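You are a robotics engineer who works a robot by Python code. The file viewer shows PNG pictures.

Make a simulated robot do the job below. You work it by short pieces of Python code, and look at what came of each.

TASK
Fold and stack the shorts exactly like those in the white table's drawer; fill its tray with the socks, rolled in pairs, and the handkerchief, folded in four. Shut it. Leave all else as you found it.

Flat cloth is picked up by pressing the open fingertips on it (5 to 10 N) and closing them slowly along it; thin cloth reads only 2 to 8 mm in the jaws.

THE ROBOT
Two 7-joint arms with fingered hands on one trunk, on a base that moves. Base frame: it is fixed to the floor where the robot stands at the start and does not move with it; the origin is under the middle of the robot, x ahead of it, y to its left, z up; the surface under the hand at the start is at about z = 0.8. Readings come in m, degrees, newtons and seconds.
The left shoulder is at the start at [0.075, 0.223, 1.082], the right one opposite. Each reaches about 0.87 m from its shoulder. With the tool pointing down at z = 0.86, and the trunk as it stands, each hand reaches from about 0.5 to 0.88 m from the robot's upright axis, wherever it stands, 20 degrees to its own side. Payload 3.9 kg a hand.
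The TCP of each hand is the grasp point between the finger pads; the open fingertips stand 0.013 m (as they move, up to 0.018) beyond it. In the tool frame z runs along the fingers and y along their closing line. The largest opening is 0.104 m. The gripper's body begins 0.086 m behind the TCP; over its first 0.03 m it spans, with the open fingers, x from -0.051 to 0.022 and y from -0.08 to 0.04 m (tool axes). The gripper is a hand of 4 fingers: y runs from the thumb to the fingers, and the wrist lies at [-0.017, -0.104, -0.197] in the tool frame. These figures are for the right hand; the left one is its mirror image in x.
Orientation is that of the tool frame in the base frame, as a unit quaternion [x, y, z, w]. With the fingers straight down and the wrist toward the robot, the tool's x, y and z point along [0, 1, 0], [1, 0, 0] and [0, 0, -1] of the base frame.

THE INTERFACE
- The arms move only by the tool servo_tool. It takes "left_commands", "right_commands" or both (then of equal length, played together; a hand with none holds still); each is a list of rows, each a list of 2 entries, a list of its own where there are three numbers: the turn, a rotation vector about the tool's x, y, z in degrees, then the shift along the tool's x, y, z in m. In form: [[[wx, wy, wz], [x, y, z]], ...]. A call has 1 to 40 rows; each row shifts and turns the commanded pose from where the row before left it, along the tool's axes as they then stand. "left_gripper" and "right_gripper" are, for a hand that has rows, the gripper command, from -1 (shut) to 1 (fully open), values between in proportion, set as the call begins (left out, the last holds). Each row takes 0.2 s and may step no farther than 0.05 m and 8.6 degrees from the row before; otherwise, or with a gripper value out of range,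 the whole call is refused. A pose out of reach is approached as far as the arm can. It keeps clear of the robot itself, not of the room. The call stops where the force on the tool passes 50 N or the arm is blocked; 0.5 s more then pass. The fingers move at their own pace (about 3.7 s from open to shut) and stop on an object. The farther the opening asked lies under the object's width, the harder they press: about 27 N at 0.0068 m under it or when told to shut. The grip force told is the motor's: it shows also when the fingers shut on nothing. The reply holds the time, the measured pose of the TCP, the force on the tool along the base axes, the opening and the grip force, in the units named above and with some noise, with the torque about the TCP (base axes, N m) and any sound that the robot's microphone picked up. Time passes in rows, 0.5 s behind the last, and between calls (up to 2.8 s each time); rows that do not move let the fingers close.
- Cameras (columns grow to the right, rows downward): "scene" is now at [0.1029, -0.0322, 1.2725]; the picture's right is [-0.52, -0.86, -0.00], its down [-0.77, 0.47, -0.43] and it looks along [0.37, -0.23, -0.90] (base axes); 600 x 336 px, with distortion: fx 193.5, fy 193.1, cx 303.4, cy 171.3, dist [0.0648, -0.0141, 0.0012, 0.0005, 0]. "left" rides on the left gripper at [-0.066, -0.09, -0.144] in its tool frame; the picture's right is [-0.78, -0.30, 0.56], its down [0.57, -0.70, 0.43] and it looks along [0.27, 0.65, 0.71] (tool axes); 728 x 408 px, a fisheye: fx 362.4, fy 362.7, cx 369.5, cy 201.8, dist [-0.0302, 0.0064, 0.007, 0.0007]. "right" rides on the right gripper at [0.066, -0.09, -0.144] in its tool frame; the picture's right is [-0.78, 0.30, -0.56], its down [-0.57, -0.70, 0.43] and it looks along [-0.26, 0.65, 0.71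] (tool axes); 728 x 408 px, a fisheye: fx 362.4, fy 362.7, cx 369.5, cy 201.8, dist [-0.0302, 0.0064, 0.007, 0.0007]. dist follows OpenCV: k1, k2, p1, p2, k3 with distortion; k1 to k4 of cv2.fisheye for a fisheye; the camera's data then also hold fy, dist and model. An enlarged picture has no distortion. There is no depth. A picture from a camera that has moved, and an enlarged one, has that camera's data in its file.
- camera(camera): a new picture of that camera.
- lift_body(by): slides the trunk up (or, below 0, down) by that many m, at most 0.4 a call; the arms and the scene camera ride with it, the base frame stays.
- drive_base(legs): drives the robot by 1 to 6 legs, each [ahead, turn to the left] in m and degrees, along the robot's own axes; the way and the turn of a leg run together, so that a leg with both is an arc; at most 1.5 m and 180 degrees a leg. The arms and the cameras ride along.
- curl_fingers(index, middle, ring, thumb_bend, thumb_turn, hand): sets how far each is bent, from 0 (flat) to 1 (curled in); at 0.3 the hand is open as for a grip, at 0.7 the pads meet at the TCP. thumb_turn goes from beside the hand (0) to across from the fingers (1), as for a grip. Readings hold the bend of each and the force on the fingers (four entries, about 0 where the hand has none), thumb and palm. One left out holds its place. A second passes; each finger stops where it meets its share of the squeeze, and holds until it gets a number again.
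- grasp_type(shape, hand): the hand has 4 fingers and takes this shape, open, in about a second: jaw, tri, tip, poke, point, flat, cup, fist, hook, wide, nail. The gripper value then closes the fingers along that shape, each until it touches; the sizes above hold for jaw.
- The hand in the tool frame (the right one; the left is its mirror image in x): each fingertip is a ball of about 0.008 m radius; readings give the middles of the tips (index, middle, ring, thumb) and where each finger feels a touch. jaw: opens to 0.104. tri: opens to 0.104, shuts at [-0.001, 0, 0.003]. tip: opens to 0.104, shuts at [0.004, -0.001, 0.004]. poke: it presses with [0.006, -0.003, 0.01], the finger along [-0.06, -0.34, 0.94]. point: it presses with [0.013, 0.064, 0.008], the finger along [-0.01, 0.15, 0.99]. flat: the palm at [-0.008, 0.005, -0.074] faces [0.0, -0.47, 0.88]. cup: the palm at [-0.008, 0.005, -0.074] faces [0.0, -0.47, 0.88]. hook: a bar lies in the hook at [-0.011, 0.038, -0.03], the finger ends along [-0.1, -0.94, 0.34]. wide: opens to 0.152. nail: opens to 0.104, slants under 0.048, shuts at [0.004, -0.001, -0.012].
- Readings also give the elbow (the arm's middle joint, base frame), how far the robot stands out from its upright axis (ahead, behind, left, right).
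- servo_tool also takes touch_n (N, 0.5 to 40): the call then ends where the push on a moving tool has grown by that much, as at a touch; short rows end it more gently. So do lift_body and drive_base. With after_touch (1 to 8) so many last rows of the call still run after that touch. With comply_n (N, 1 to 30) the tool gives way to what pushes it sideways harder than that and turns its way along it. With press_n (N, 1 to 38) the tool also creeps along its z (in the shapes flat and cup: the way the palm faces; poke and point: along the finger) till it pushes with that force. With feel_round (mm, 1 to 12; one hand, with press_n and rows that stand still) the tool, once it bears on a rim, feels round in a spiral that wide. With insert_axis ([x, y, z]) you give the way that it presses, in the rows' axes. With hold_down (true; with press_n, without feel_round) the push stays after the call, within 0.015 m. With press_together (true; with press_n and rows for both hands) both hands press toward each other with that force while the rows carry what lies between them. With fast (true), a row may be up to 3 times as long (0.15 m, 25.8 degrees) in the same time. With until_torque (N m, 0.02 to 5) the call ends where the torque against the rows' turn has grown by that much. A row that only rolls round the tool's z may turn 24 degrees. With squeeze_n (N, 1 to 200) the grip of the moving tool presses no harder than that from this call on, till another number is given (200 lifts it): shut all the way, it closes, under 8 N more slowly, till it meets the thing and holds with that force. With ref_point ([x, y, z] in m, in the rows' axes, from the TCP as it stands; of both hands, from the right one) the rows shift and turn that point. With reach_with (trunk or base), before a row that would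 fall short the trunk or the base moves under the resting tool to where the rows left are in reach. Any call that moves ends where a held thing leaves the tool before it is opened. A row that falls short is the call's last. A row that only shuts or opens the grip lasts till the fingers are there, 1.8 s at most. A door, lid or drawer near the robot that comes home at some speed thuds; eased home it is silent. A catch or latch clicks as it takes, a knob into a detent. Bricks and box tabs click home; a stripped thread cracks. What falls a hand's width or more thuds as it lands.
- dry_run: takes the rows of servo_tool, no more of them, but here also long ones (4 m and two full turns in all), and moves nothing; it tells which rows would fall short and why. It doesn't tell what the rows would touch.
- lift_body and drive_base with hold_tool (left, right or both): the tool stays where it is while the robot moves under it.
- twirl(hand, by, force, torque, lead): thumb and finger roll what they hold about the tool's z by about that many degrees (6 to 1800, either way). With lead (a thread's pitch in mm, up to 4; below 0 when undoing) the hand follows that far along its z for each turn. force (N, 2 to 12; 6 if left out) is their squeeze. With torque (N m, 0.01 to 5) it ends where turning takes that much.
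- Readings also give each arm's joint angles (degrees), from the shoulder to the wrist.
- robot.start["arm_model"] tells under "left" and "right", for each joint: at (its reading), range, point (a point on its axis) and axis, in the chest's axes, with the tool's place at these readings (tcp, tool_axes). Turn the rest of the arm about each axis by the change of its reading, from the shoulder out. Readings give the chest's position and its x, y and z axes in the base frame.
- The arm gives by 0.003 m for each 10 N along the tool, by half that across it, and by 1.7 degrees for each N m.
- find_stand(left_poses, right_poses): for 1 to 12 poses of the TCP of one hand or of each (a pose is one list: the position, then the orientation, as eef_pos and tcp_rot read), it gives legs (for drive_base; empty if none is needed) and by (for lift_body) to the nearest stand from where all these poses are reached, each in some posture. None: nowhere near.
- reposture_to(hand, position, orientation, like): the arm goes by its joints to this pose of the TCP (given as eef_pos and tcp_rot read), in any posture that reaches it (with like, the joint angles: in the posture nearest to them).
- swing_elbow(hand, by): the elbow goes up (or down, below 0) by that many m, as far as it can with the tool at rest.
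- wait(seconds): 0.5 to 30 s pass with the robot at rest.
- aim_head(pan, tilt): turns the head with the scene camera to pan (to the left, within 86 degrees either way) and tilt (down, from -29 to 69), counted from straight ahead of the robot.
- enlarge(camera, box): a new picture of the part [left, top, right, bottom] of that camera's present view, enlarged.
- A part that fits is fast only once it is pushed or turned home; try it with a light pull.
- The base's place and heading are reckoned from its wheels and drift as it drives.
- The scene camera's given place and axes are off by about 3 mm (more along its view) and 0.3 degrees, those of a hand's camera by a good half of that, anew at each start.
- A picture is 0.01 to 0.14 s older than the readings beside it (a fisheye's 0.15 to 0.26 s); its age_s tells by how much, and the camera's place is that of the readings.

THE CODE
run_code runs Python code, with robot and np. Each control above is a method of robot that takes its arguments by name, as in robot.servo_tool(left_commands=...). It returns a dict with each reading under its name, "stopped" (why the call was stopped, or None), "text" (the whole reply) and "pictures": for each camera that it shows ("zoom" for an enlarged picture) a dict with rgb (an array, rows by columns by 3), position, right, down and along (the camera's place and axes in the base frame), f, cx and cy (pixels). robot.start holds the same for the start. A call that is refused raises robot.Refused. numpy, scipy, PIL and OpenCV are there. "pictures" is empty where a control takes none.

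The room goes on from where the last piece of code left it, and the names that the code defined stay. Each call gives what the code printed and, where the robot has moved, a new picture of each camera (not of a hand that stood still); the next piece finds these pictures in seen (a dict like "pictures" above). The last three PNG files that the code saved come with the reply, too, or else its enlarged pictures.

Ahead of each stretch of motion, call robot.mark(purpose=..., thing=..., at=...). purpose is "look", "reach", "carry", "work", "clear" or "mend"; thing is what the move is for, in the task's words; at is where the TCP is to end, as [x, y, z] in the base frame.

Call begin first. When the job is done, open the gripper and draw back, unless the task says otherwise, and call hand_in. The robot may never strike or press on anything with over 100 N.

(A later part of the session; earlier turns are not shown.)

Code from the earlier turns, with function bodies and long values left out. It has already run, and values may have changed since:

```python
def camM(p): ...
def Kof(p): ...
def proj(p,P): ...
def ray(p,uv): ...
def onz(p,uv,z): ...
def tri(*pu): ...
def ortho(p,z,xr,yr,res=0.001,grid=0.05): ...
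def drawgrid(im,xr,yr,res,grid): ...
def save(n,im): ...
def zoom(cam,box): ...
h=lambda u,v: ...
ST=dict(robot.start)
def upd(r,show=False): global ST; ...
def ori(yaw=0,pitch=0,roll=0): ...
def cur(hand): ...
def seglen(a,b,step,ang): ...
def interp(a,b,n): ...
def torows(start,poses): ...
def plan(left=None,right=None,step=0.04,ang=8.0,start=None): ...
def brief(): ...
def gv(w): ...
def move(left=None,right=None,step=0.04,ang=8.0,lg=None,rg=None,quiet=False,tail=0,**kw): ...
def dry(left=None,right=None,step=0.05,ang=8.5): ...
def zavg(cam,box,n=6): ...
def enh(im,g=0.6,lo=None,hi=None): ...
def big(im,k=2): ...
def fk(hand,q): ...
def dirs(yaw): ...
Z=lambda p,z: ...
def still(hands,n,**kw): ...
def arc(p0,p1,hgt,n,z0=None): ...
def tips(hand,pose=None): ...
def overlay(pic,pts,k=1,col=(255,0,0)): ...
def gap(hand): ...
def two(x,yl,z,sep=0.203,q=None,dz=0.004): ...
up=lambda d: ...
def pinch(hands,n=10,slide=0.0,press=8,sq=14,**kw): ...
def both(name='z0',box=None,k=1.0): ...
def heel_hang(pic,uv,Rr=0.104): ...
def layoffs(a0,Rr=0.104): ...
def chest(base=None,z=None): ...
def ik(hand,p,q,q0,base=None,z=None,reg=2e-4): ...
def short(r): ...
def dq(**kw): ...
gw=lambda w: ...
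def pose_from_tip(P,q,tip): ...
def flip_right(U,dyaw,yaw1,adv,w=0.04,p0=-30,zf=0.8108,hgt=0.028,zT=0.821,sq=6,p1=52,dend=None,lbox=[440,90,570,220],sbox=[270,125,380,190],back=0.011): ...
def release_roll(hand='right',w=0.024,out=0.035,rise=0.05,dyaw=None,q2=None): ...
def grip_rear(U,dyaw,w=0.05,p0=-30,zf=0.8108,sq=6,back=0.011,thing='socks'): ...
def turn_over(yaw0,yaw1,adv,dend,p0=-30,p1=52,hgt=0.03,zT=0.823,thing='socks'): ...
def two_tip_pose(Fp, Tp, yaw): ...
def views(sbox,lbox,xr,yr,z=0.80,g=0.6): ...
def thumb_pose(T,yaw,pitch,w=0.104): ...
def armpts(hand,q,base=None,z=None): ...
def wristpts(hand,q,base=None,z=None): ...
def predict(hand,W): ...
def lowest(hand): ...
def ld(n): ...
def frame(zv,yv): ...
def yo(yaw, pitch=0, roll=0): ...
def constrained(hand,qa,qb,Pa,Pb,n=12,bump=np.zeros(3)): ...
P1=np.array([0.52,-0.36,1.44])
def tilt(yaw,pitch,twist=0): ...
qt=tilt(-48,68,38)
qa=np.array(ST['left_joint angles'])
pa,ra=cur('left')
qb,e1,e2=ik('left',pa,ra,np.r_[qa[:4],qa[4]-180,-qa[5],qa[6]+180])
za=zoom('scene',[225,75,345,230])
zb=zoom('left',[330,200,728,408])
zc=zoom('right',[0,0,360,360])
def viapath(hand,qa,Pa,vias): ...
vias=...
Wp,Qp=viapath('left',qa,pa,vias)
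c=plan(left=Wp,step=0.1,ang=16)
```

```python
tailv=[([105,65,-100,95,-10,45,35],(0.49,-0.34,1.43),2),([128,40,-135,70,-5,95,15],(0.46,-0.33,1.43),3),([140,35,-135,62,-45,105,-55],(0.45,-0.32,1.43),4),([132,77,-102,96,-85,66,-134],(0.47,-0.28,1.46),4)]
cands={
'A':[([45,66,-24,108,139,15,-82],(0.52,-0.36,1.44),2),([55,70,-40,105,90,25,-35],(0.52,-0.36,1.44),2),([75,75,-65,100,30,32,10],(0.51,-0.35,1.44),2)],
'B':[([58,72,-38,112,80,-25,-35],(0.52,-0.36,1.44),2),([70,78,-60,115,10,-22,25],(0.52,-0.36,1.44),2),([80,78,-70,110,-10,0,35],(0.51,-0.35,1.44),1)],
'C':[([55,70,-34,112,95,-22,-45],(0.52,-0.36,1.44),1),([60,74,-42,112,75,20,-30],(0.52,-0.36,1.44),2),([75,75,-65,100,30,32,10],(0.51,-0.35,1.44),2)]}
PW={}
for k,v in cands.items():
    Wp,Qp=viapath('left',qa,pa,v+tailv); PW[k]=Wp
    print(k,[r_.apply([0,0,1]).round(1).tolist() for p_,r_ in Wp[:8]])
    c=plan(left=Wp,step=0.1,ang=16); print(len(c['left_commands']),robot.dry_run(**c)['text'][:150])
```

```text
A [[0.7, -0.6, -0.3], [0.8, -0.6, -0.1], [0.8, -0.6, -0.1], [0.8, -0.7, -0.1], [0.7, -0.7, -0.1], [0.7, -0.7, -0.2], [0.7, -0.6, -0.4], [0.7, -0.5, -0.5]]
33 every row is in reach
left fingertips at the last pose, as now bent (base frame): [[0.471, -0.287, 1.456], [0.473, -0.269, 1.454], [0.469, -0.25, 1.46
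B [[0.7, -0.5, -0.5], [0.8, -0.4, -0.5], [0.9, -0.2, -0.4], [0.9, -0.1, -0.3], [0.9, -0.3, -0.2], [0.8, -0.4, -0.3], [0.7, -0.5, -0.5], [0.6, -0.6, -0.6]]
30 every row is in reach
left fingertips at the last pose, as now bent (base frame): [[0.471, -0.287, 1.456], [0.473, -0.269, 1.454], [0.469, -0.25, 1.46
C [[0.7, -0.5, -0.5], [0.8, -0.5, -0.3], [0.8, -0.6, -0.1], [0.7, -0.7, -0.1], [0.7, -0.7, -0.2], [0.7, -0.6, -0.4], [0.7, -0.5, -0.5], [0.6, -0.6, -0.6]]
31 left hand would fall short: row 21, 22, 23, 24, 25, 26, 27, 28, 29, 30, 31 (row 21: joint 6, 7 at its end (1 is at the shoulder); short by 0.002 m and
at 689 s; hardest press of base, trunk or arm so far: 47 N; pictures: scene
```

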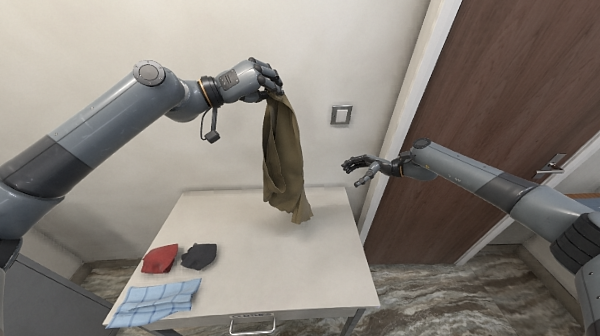

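```python
Wp=PW['A'][:-1]+[((0.47,-0.29,1.46),ori(-12,10,0))]
robot.mark(purpose='work',thing='shorts',at=[0.47,-0.29,1.46])
r=move(left=Wp[:8],step=0.04,ang=8.4)
if ST['left_joint angles'][5]>15 and ST['left_joint angles'][4]<60:
    r=move(left=Wp[8:],step=0.04,ang=8.4,tail=2)
print(gap('left'))
ps=robot.camera(camera='scene')['pictures']['scene']; save('z0',big(enh(ps['rgb'],0.7)))
```

```text
>> ["left joints allow a turn about the tool's z of: [140.0, -50.0]", 'hardest press of base, trunk or arm so far: 47 N', 'stops so far: 1']
left [ 0.4886 -0.3403  1.4302] F [0.0, -0.5, -1.8] w 0.0 gf 20.0 elb [0.1919, 0.0348, 1.3678] q [59.2, 62.3, -21.1, 106.8, 113.0, -64.3, -93.9]
right [ 0.5204 -0.604   1.1406] F [-0.4, -0.4, -0.1] w 0.0777 gf 0.1 elb [0.1151, -0.8268, 1.335] q [55.3, 62.0, -58.6, 72.2, 146.7, -44.5, -7.0]
t 693.4 base [-0.1256, -0.3737, -4.9] chest z 1.3805
[0.0143 0.0152]
at 694 s; hardest press of base, trunk or arm so far: 47 N; pictures: scene, left, z0.png
```

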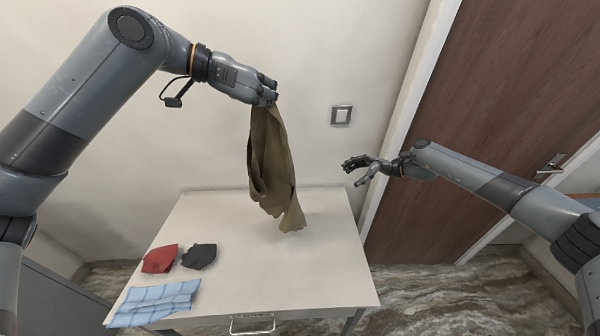

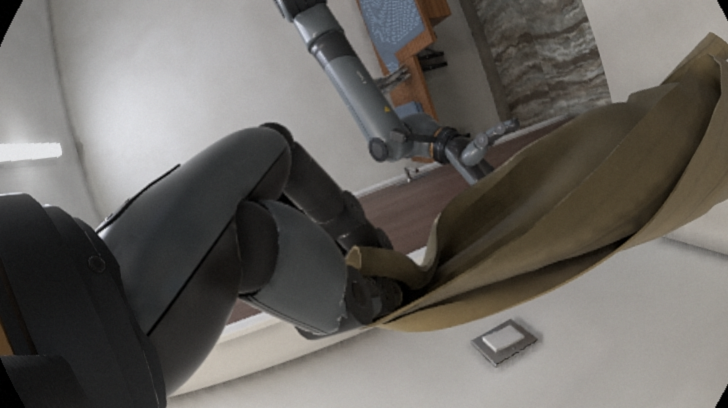

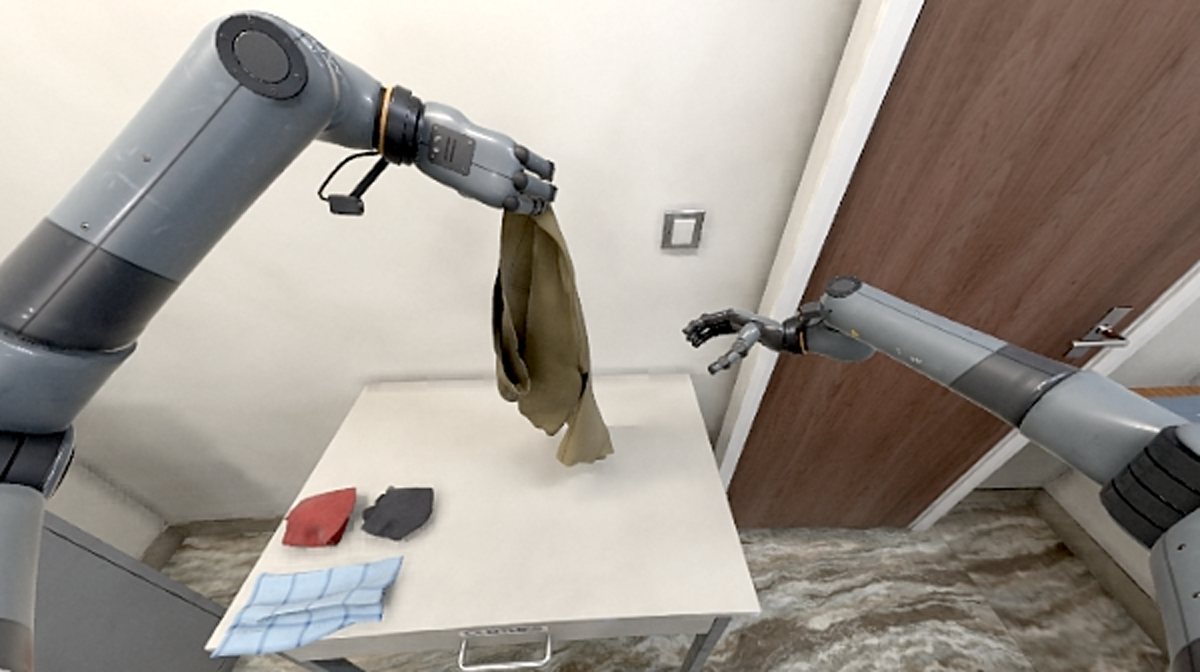

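```python
qa=np.array(ST['left_joint angles']); pa,ra=cur('left')
def stray(hand,qa,qb):
    Ps=np.array([armpts(hand,qa+(qb-qa)*s)[0] for s in np.linspace(0,1,13)]); a,b=Ps[0],Ps[-1]
    d=b-a; t=np.clip(((Ps-a)@d)/max(d@d,1e-9),0,1); return np.linalg.norm(Ps-(a+t[:,None]*d),axis=1).max(), min(a[2],b[2])-Ps[:,2].min(), Ps[:,0].max()
best=[]
for j5 in (40,10,-20):
  for j6 in (20,35):
    for j3 in (-30,-60,-90):
      for P in [(0.52,-0.36,1.44),(0.56,-0.30,1.50)]:
        qv=np.array([70,70,j3,105,j5,j6,35-j5],float)
        w,qq=constrained('left',qv,qv,P,P,n=1); s=stray('left',qa,qq[0])
        best.append((round(s[0],3),round(s[1],3),round(s[2],2),P,qq[0].round(0).tolist(),w[0][1].apply([0,0,1]).round(1).tolist(),w[0][1].apply([0,1,0]).round(1).tolist()))
best.sort(key=lambda t:t[0])
for b in best[:40:2]: print(b)
```

```text
(np.float64(0.047), np.float64(0.0), np.float64(0.61), (0.56, -0.3, 1.5), [82.0, 85.0, -76.0, 106.0, 40.0, 20.0, -5.0], [0.9, -0.4, -0.1], [-0.4, -0.9, 0.4])
(np.float64(0.06), np.float64(0.0), np.float64(0.61), (0.56, -0.3, 1.5), [52.0, 73.0, -43.0, 105.0, 40.0, 20.0, -5.0], [0.9, -0.5, -0.0], [-0.4, -0.7, 0.6])
(np.float64(0.07), np.float64(0.0), np.float64(0.63), (0.56, -0.3, 1.5), [66.0, 77.0, -61.0, 99.0, 40.0, 35.0, -5.0], [0.8, -0.6, 0.0], [-0.5, -0.7, 0.5])
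(np.float64(0.074), np.float64(0.0), np.float64(0.63), (0.56, -0.3, 1.5), [53.0, 69.0, -46.0, 98.0, 40.0, 35.0, -5.0], [0.8, -0.6, 0.1], [-0.5, -0.5, 0.7])
(np.float64(0.082), np.float64(0.002), np.float64(0.59), (0.52, -0.36, 1.44), [65.0, 78.0, -62.0, 111.0, 40.0, 20.0, -5.0], [0.8, -0.6, -0.2], [-0.4, -0.7, 0.5])
(np.float64(0.085), np.float64(0.0), np.float64(0.62), (0.56, -0.3, 1.5), [68.0, 80.0, -58.0, 100.0, 10.0, 20.0, 25.0], [0.9, -0.4, -0.2], [-0.3, -0.8, 0.4])
(np.float64(0.092), np.float64(0.0), np.float64(0.6), (0.52, -0.36, 1.44), [79.0, 79.0, -80.0, 105.0, 40.0, 35.0, -5.0], [0.7, -0.7, -0.2], [-0.6, -0.7, 0.5])
(np.float64(0.098), np.float64(0.0), np.float64(0.64), (0.56, -0.3, 1.5), [84.0, 81.0, -76.0, 92.0, 10.0, 35.0, 25.0], [0.8, -0.5, -0.2], [-0.5, -0.8, 0.3])
(np.float64(0.105), np.float64(0.0), np.float64(0.64), (0.56, -0.3, 1.5), [69.0, 77.0, -59.0, 91.0, 10.0, 35.0, 25.0], [0.8, -0.6, -0.2], [-0.5, -0.8, 0.4])
(np.float64(0.111), np.float64(0.0), np.float64(0.62), (0.56, -0.3, 1.5), [86.0, 83.0, -74.0, 96.0, -20.0, 20.0, 55.0], [0.9, -0.3, -0.3], [-0.2, -1.0, 0.2])
(np.float64(0.118), np.float64(0.0), np.float64(0.63), (0.56, -0.3, 1.5), [71.0, 80.0, -57.0, 96.0, -20.0, 20.0, 55.0], [0.9, -0.3, -0.3], [-0.2, -0.9, 0.3])
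(np.float64(0.122), np.float64(0.0), np.float64(0.63), (0.56, -0.3, 1.5), [57.0, 72.0, -41.0, 95.0, -20.0, 20.0, 55.0], [0.9, -0.4, -0.3], [-0.3, -0.8, 0.5])
(np.float64(0.135), np.float64(0.0), np.float64(0.63), (0.56, -0.3, 1.5), [88.0, 80.0, -73.0, 87.0, -20.0, 35.0, 55.0], [0.8, -0.4, -0.4], [-0.3, -0.9, 0.2])
(np.float64(0.141), np.float64(0.0), np.float64(0.64), (0.56, -0.3, 1.5), [73.0, 76.0, -56.0, 87.0, -20.0, 35.0, 55.0], [0.8, -0.5, -0.4], [-0.4, -0.9, 0.3])
(np.float64(0.144), np.float64(0.0), np.float64(0.63), (0.52, -0.36, 1.44), [54.0, 66.0, -48.0, 97.0, 10.0, 35.0, 25.0], [0.7, -0.7, -0.2], [-0.5, -0.6, 0.6])
(np.float64(0.152), np.float64(0.0), np.float64(0.61), (0.52, -0.36, 1.44), [84.0, 80.0, -75.0, 102.0, -20.0, 20.0, 55.0], [0.8, -0.4, -0.4], [-0.3, -0.9, 0.2])
(np.float64(0.163), np.float64(0.0), np.float64(0.62), (0.52, -0.36, 1.44), [55.0, 70.0, -45.0, 101.0, -20.0, 20.0, 55.0], [0.8, -0.5, -0.3], [-0.3, -0.8, 0.5])
(np.float64(0.182), np.float64(0.0), np.float64(0.63), (0.52, -0.36, 1.44), [71.0, 73.0, -59.0, 93.0, -20.0, 35.0, 55.0], [0.7, -0.6, -0.4], [-0.4, -0.8, 0.3])
at 694 s; hardest press of base, trunk or arm so far: 47 N; pictures: none, as the robot has not moved
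```

```python
robot.mark(purpose='work',thing='shorts',at=[0.47,-0.29,1.46])
for qv,P in [([84,81,-76,92,12,35,15],(0.55,-0.31,1.49)),([80,80,-72,99,40,35,-10],(0.56,-0.30,1.50))]:
    qv=np.array(qv,float); w,qq=constrained('left',qv,qv,P,P,n=1); print(stray('left',qa,qq[0]))
    try:
        r=upd(robot.reposture_to(hand='left',position=list(P),orientation=w[0][1].as_quat().tolist(),like=qq[0].tolist())); print(r['stopped']); brief(); break
    except robot.Refused as e: print('refused',e)
print(gap('left'))
qa=np.array(ST['left_joint angles']); pa,ra=cur('left')
Wt,Qt=viapath('left',qa,pa,[([128,40,-135,70,-5,95,15],(0.46,-0.33,1.43),3),([140,35,-135,62,-45,105,-55],(0.45,-0.32,1.43),4),([132,77,-102,96,-85,66,-134],(0.47,-0.28,1.46),4)])
Wt=Wt[:-1]+[((0.47,-0.29,1.46),ori(-12,10,0))]
c=plan(left=Wt,step=0.04,ang=8.4); print(len(c['left_commands']))
c=plan(left=Wt,step=0.05,ang=11); print(len(c['left_commands']),robot.dry_run(**c)['text'][:200])
```

```text
(np.float64(0.10307479225911377), np.float64(0.0), np.float64(0.6314191730185914))
refused it found no way there; nothing moved
(np.float64(0.06552280849975009), np.float64(0.0), np.float64(0.6243613925204403))
refused it found no way there; nothing moved
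[0.0143 0.0152]
46
37 left hand would fall short: row 21, 22, 23, 24, 25, 26, 27, 28, 29, 30, 31, 32, 33, 34, 35, 36, 37 (row 21: joint 6, 7 at its end (1 is at the shoulder); short by 0.001 m and 4.0 degrees; another post
at 694 s; hardest press of base, trunk or arm so far: 47 N; pictures: scene
```

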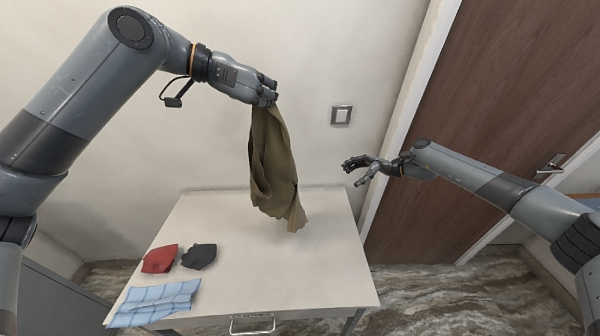

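```python
def test(W1,W2,steps=((0.04,8.4),)):
    out=[]
    for st,an in steps:
        c1=plan(left=W1,step=st,ang=an)['left_commands']
        n2=40-len(c1)
        for an2 in (16,20,25,32,45):
            c2=plan(left=W2,step=0.2,ang=an2,start={'left':W1[-1]})['left_commands']
            if len(c2)<=n2: break
        t=robot.dry_run(left_commands=c1+c2)['text']; out.append((len(c1),len(c2),t[:70].split('\n')[0]))
    return out
def tailfrom(q,P):
    Wt,Qt=viapath('left',q,P,[([110,45,-110,72,-15,100,15],(0.46,-0.33,1.42),2),([140,35,-135,62,-45,105,-55],(0.45,-0.32,1.42),2),([132,77,-102,96,-85,66,-134],(0.47,-0.28,1.46),2)])
    return Wt[:-1]+[((0.47,-0.29,1.46),ori(-12,10,0))]
Pm=(0.52,-0.36,1.43)
for name,v in {
 'A1':[([42,62,-21,108,125,25,-90],Pm,4),([42,60,-25,100,60,35,-25],Pm,2),([45,55,-28,92,-10,45,45],Pm,2)],
 'A2':[([42,62,-21,108,113,28,-85],Pm,4),([42,60,-25,100,50,38,-20],Pm,2),([45,55,-28,92,-15,50,45],Pm,2)],
 'B1':[([50,66,-25,115,60,-35,-35],Pm,2),([48,66,-28,118,0,-25,25],Pm,2),([45,55,-28,92,-10,45,45],Pm,3)],
 }.items():
    W1,Q1=viapath('left',qa,pa,v); PW[name]=(W1,tailfrom(Q1[-1],Pm))
    print(name,[r_.apply([0,0,1]).round(1).tolist() for p_,r_ in W1]); print(test(*PW[name],steps=((0.04,8.4),(0.04,7.5))))
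```

```text
A1 [[0.8, -0.5, -0.3], [0.8, -0.5, -0.2], [0.9, -0.5, -0.1], [0.9, -0.4, 0.0], [0.9, -0.5, 0.1], [0.7, -0.6, 0.2], [0.6, -0.8, 0.1], [0.5, -0.8, -0.2]]
[(21, 19, 'every row is in reach'), (22, 14, 'every row is in reach')]
A2 [[0.8, -0.5, -0.3], [0.8, -0.5, -0.2], [0.9, -0.5, -0.0], [0.9, -0.4, 0.1], [0.8, -0.5, 0.2], [0.7, -0.7, 0.2], [0.6, -0.8, 0.1], [0.5, -0.8, -0.2]]
[(20, 20, 'every row is in reach'), (23, 14, 'every row is in reach')]
B1 [[0.8, -0.3, -0.4], [0.9, -0.3, -0.4], [0.9, -0.2, -0.4], [0.9, -0.2, -0.3], [0.9, -0.4, -0.2], [0.7, -0.7, -0.2], [0.5, -0.8, -0.2]]
[(16, 20, 'every row is in reach'), (17, 20, 'every row is in reach')]
at 698 s; hardest press of base, trunk or arm so far: 47 N; pictures: scene
```

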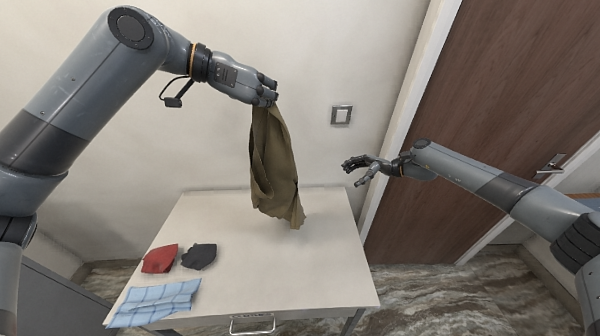

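```python
robot.mark(purpose='work',thing='shorts',at=[0.47,-0.29,1.46])
W1=PW['B1'][0]
r=move(left=W1[:4],step=0.04,ang=8.4)
qa=np.array(ST['left_joint angles']); pa,ra=cur('left')
if qa[4]<50:
    qv=qa.copy(); qv[5]=45; qv[4]=min(qa[4],0)-10; qv[6]=qa[6]+(qa[4]-qv[4])
    W2,Q2=viapath('left',qa,pa,[(qv,Pm,3)]); W3=tailfrom(Q2[-1],Pm)
    t=test(W2,W3); print(t)
    if 'every' in t[0][2]:
        r=move(left=W2,step=0.04,ang=8.4)
        if ST['left_joint angles'][5]>15 and ST['left_joint angles'][4]<60:
            r=move(left=W3,step=0.04,ang=8.4,tail=2)
print(gap('left'))
ps=robot.camera(camera='scene')['pictures']['scene']; save('z0',big(enh(ps['rgb'],0.7)))
```

```text
>> ["left joints allow a turn about the tool's z of: [270.0, -40.0]", 'hardest press of base, trunk or arm so far: 47 N', 'stops so far: 1']
left [ 0.521  -0.3596  1.4298] F [-0.4, 0.1, -2.2] w 0.0 gf 20.1 elb [0.1659, -0.019, 1.218] q [35.4, 39.7, -23.0, 123.0, 19.3, -35.4, -12.2]
right [ 0.5204 -0.6039  1.1406] F [-0.1, -0.2, -0.2] w 0.0777 gf 0.0 elb [0.1151, -0.8268, 1.335] q [55.3, 62.0, -58.6, 72.2, 146.7, -44.5, -7.0]
t 700.5 base [-0.1256, -0.3737, -4.9] chest z 1.3805
[(6, 21, 'every row is in reach')]
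  >> ["left joints allow a turn about the tool's z of: [200.0, -80.0]", 'hardest press of base, trunk or arm so far: 47 N', 'stops so far: 1']
left [ 0.5186 -0.3604  1.4304] F [0.8, -0.3, -1.5] w 0.0 gf 20.1 elb [0.1748, 0.0298, 1.2941] q [45.5, 57.4, -45.5, 96.2, 26.0, 44.0, -6.6]
right [ 0.5202 -0.604   1.1406] F [-0.3, 0.1, -0.1] w 0.0777 gf 0.1 elb [0.1151, -0.8268, 1.335] q [55.3, 62.0, -58.6, 72.2, 146.7, -44.5, -7.0]
t 702.5 base [-0.1256, -0.3737, -4.9] chest z 1.3805
  >> ["left joints allow a turn about the tool's z of: [20.0, -130.0]", 'hardest press of base, trunk or arm so far: 47 N', 'stops so far: 1']
  >> ['left_mean force: [-0.53, 0.01, -2.73]', 'right_mean force: [-0.16, -0.15, 0.04]', "left joints allow a turn about the tool's z of: [20.0, -130.0]", 'hardest press of base, trunk or arm so far: 47 N', 'stops so far: 1']
left [ 0.4705 -0.2893  1.4595] F [-0.6, 0.0, -2.8] w 0.0 gf 19.6 elb [0.1259, 0.0189, 1.578] q [128.3, 78.3, -99.4, 95.3, -82.0, 62.3, -142.0]
right [ 0.5199 -0.6039  1.1405] F [-0.2, -0.2, 0.0] w 0.0777 gf 0.0 elb [0.1151, -0.8268, 1.335] q [55.2, 61.9, -58.6, 72.1, 146.7, -44.5, -7.1]
t 711.2 base [-0.1256, -0.3737, -4.9] chest z 1.3814
[0.0155 0.0149]
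at 711 s; hardest press of base, trunk or arm so far: 47 N; pictures: scene, left, z0.png
```

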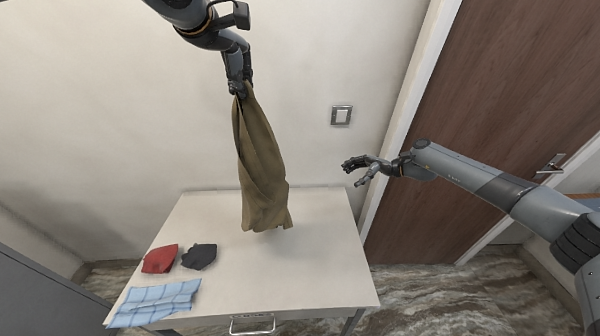

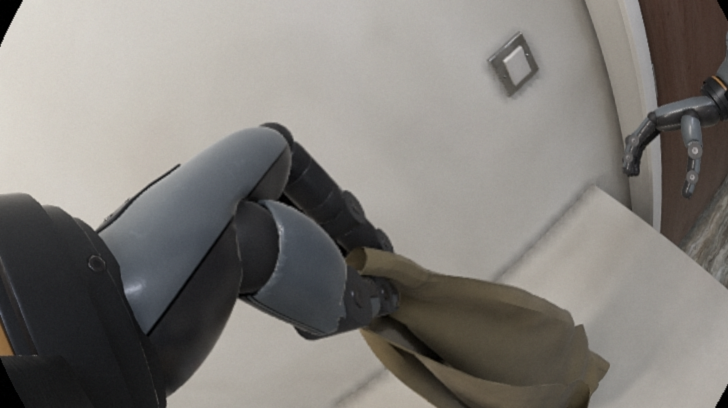

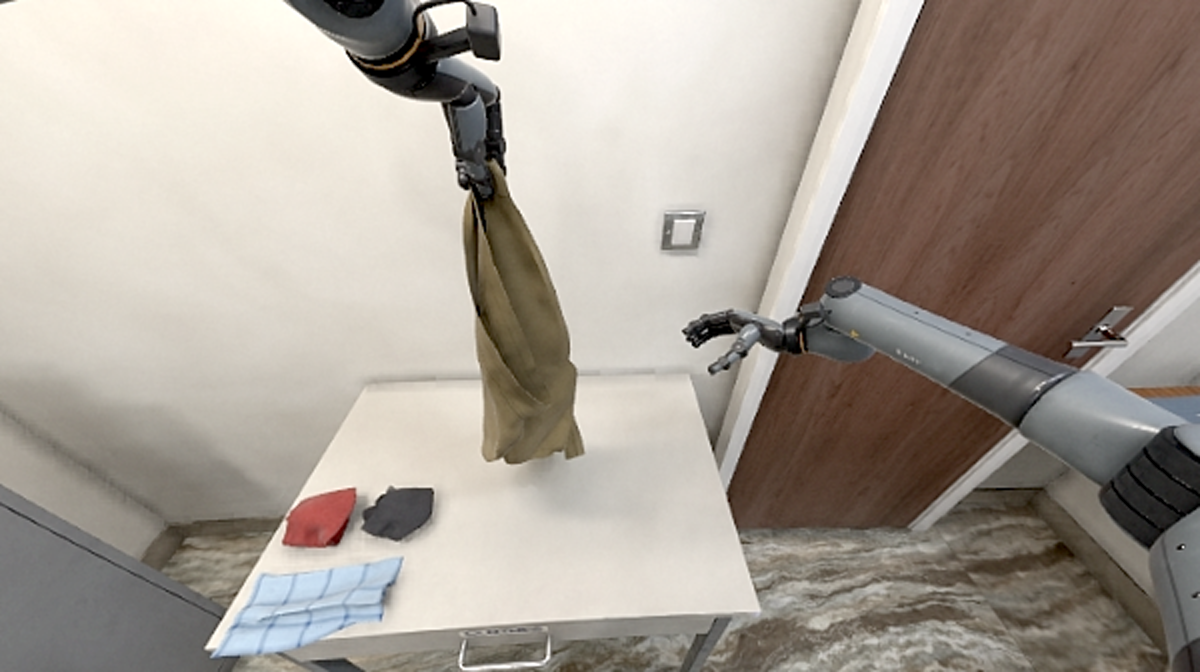

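```python
za=zoom('scene',[225,150,315,240]); zc=zoom('right',[0,40,330,370])
save('z0',big(enh(za['rgb'],0.7))); save('z2',enh(zc['rgb'],0.6))
```

```text
at 714 s; hardest press of base, trunk or arm so far: 47 N; pictures: z0.png, z2.png
```

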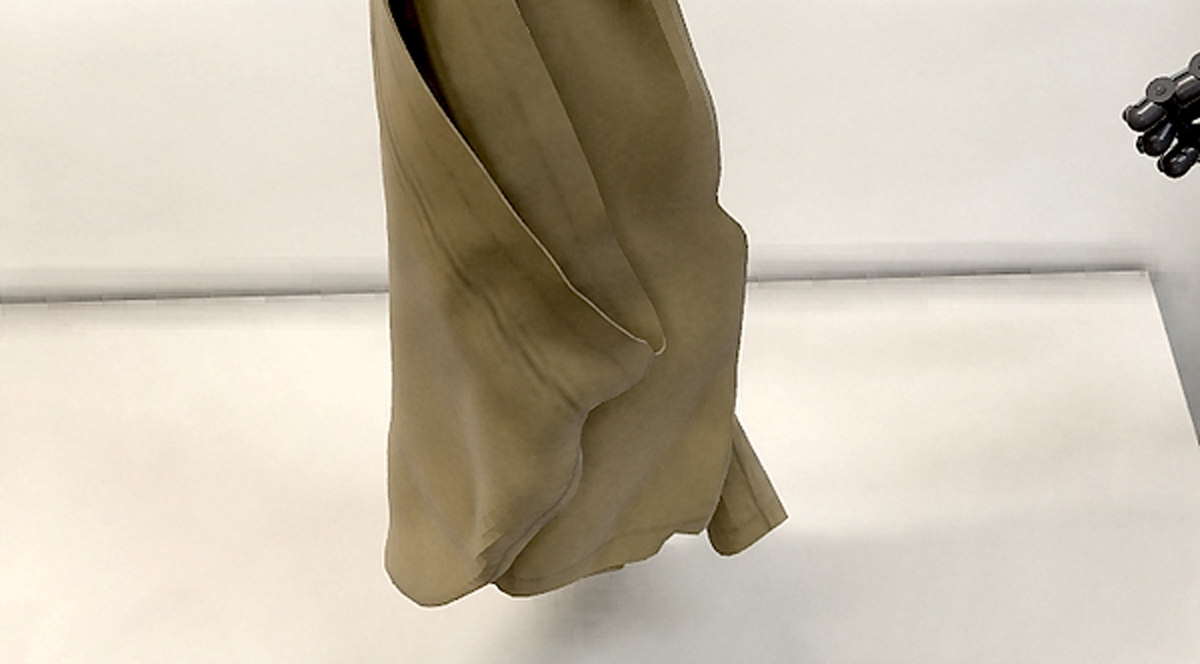

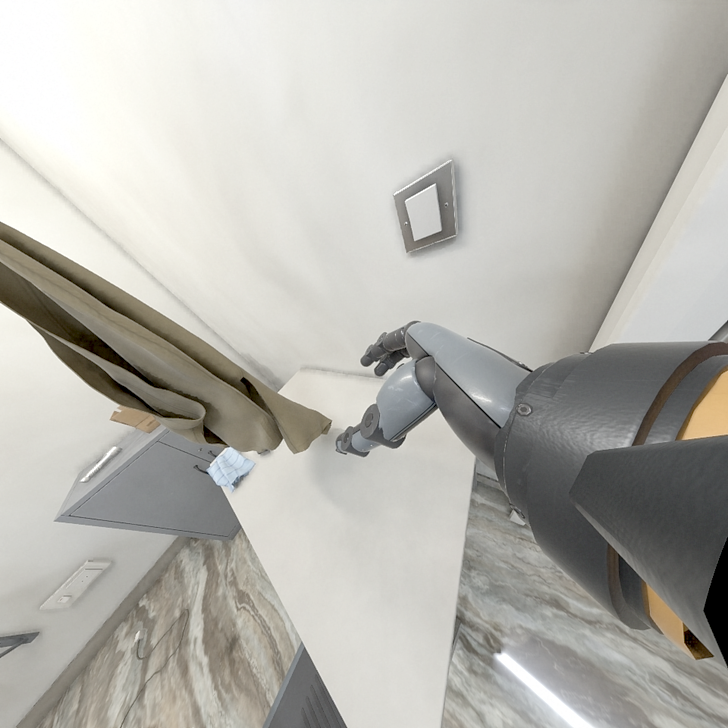

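```python
za=zoom('scene',[225,150,315,240]); zc=zoom('right',[40,185,190,335]); zb=zoom('left',[480,280,640,408])
save('z0',big(enh(za['rgb'],0.7))); save('z1',enh(zc['rgb'],0.6)); save('z2',enh(zb['rgb'],0.6))
```

```text
at 718 s; hardest press of base, trunk or arm so far: 47 N; pictures: z0.png, z1.png, z2.png
```

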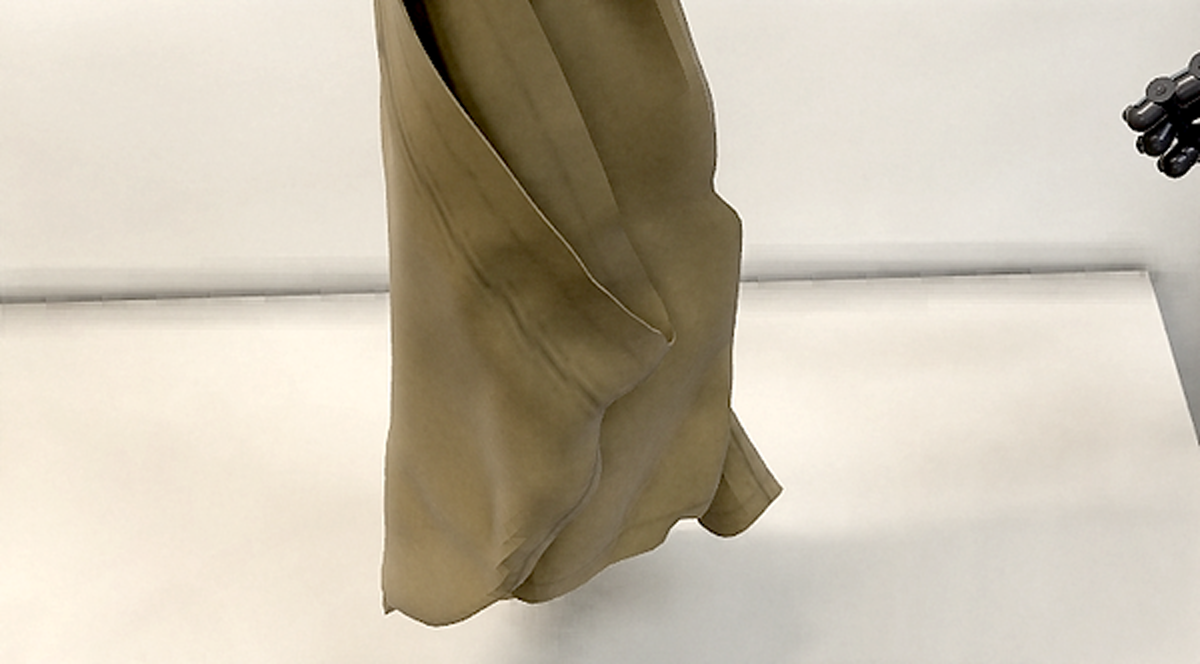

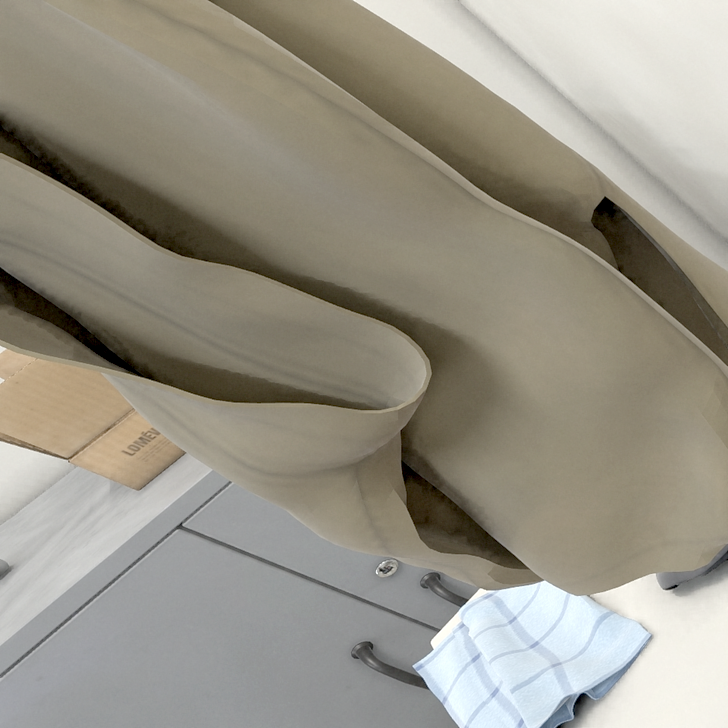

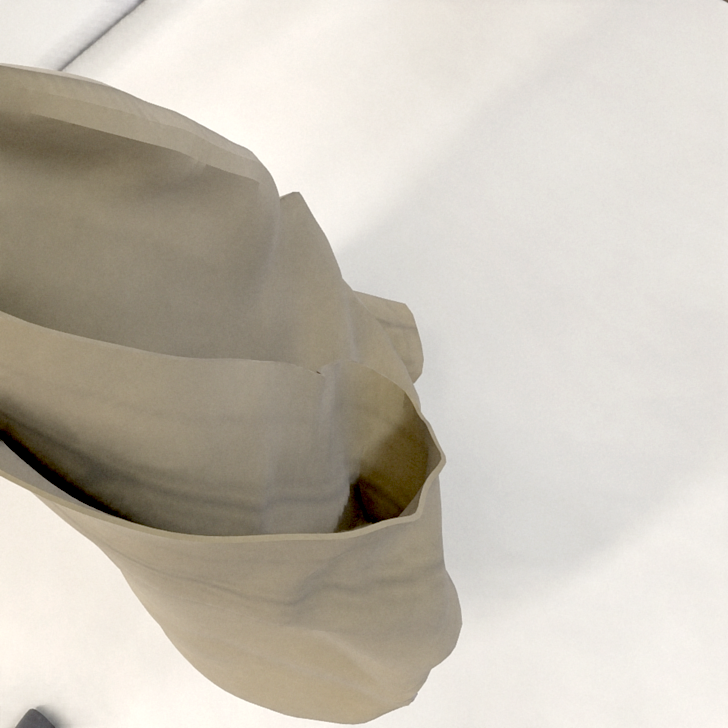

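```python
A=tri((zc,(425,388)),(za,h(669,343)),(zb,(443,462))); B=tri((zc,(385,447)),(za,h(604,407))); C=tri((zc,(215,398)),(za,h(597,283))); D=tri((zc,(500,205)),(za,h(713,190)),(zb,(265,170)))
Cf=tri((zc,(180,255)),(za,h(612,195)))
print(A,B,C,Cf,D,sep='\n')
```

```text
(array([ 0.4231, -0.3436,  1.1513]), [0.0104, 0.0054, 0.0144])
(array([ 0.4116, -0.3166,  1.135 ]), [0.0004, 0.0004])
(array([ 0.4115, -0.3233,  1.1923]), [0.0113, 0.0113])
(array([ 0.4343, -0.3295,  1.2256]), [0.0055, 0.0055])
(array([ 0.491 , -0.3686,  1.1862]), [0.0037, 0.0032, 0.0063])
at 718 s; hardest press of base, trunk or arm so far: 47 N; pictures: none, as the robot has not moved
```

```python
G=np.array([0.418,-0.312,1.157]); qG=ori(3,0,72); pre=G-qG.apply([0,0,0.08])
print(dq(right=[(pre,qG),(G,qG)])[:120])
robot.mark(purpose='reach',thing='shorts',at=G.tolist())
r=move(right=[(pre,qG)],step=0.035,ang=7,rg=gv(0.07),tail=1)
za=zoom('scene',[225,150,315,240]); zc=zoom('right',[170,190,390,408]); zb=zoom('left',[480,250,700,408])
T=np.vstack([tips('right',(G,qG)),G])
save('z0',overlay(dict(za,rgb=enh(za['rgb'],0.7)),T,2)); save('z1',overlay(dict(zc,rgb=enh(zc['rgb'],0.6)),T)); save('z2',overlay(dict(zb,rgb=enh(zb['rgb'],0.6)),T))
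```

```text
every row is in reach
  >> ["right joints allow a turn about the tool's z of: [170.0, -10.0]", 'hardest press of base, trunk or arm so far: 47 N', 'stops so far: 1']
left [ 0.47   -0.29    1.4596] F [-0.3, 0.0, -2.4] w 0.0 gf 19.9 elb [0.1259, 0.0189, 1.578] q [128.4, 78.3, -99.4, 95.2, -82.0, 62.4, -142.0]
right [ 0.4227 -0.388   1.1815] F [-0.2, -0.2, 0.3] w 0.0696 gf 0.0 elb [0.1311, -0.822, 1.3941] q [72.6, 65.7, -86.5, 116.6, 139.7, 8.4, 23.5]
t 722.7 base [-0.1256, -0.3737, -4.9] chest z 1.3809
at 723 s; hardest press of base, trunk or arm so far: 47 N; pictures: scene, right, z0.png, z1.png, z2.png
```

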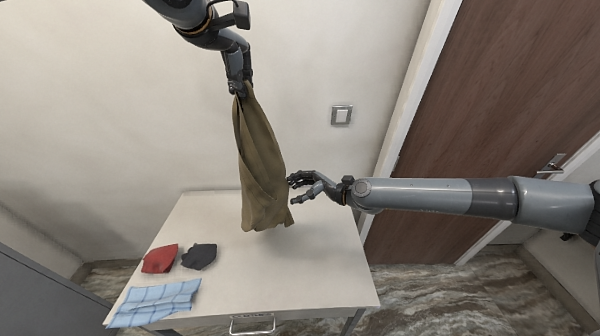

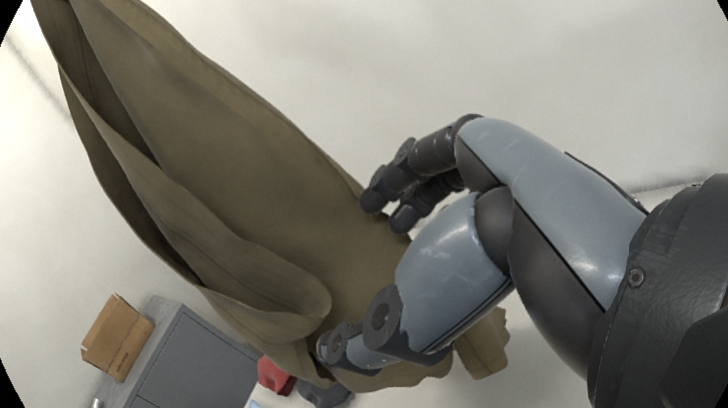

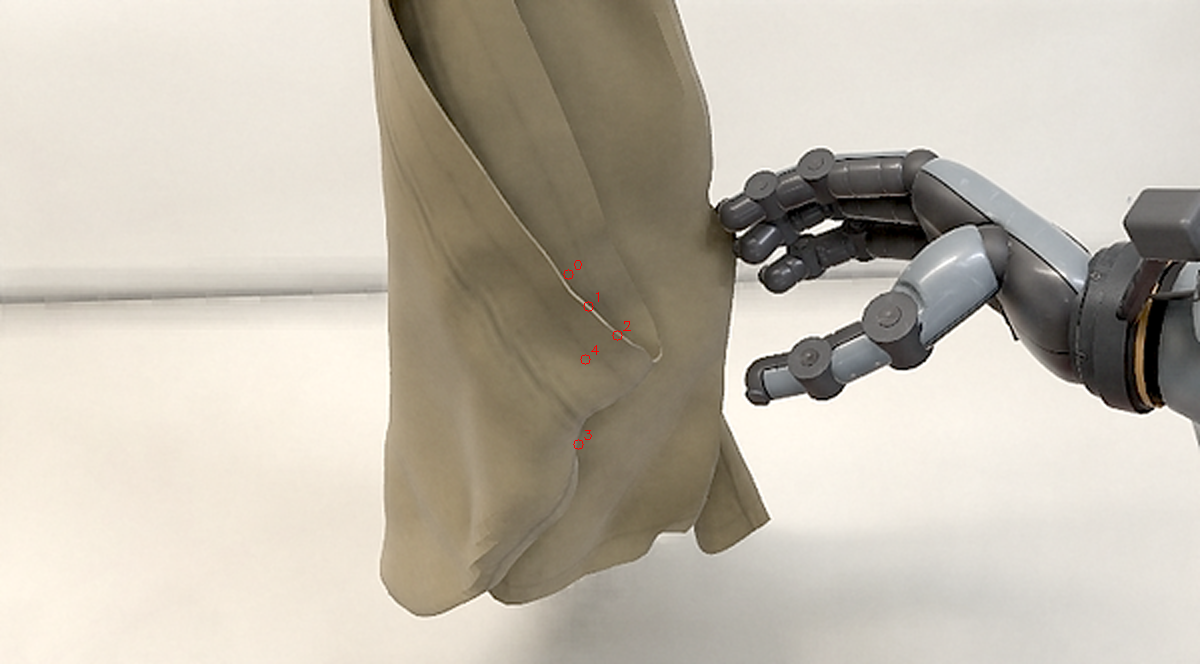

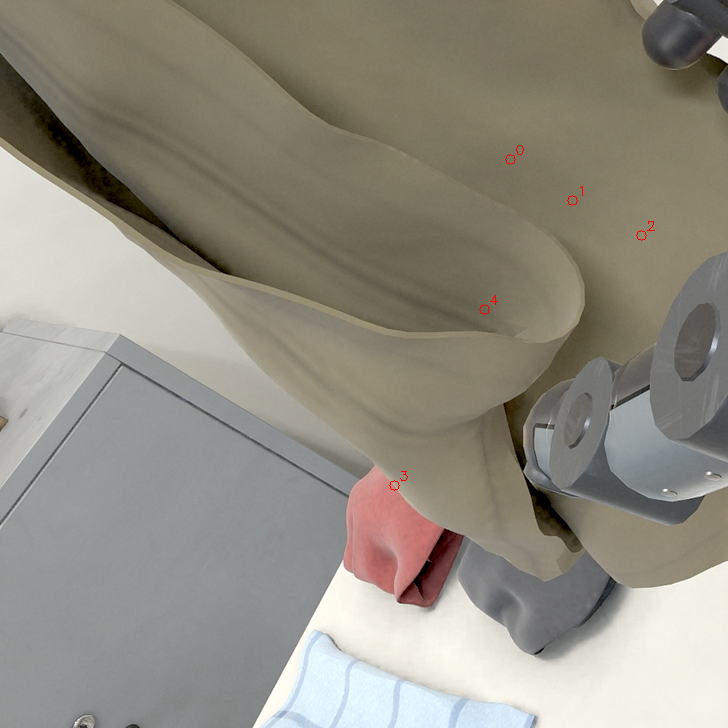

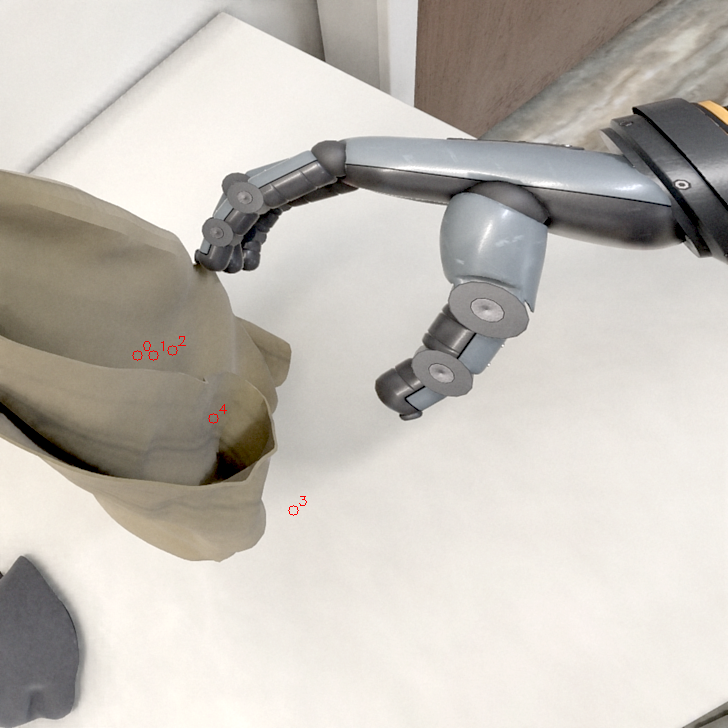

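```python
r=move(right=[(G+np.array([0,0.001,0.001]),qG)],step=0.02,ang=7,quiet=True)
r=still(['right'],14,right_gripper=-1,squeeze_n=20); brief(); print(gap('left'),gap('right'))
za=zoom('scene',[225,150,315,240]); zc=zoom('right',[220,190,440,408]); zb=zoom('left',[480,250,700,408])
save('z0',big(enh(za['rgb'],0.7))); save('z1',enh(zc['rgb'],0.6)); save('z2',enh(zb['rgb'],0.6))
```

```text
>> ["right joints allow a turn about the tool's z of: [170.0, -20.0]", 'hardest press of base, trunk or arm so far: 47 N', 'stops so far: 1']
  >> ['left_mean force: [-0.53, -0.16, -2.56]', 'right_mean force: [-0.44, -0.18, 0.15]', 'hardest press of base, trunk or arm so far: 47 N', 'stops so far: 1']
left [ 0.4703 -0.289   1.4595] F [-0.4, -0.2, -2.6] w 0.0 gf 19.9 elb [0.125, 0.0181, 1.5791] q [129.3, 78.2, -100.5, 95.1, -81.5, 62.1, -142.2]
right [ 0.418  -0.3104  1.1586] F [-0.5, -0.1, 0.1] w 0.0 gf 19.6 elb [0.179, -0.7699, 1.3848] q [77.9, 52.1, -92.3, 111.4, 148.5, 17.7, 16.9]
t 733.2 base [-0.1256, -0.3737, -4.9] chest z 1.3794
[0.0155 0.0149] [0.0153 0.018 ]
at 734 s; hardest press of base, trunk or arm so far: 47 N; pictures: scene, right, z0.png, z1.png, z2.png
```

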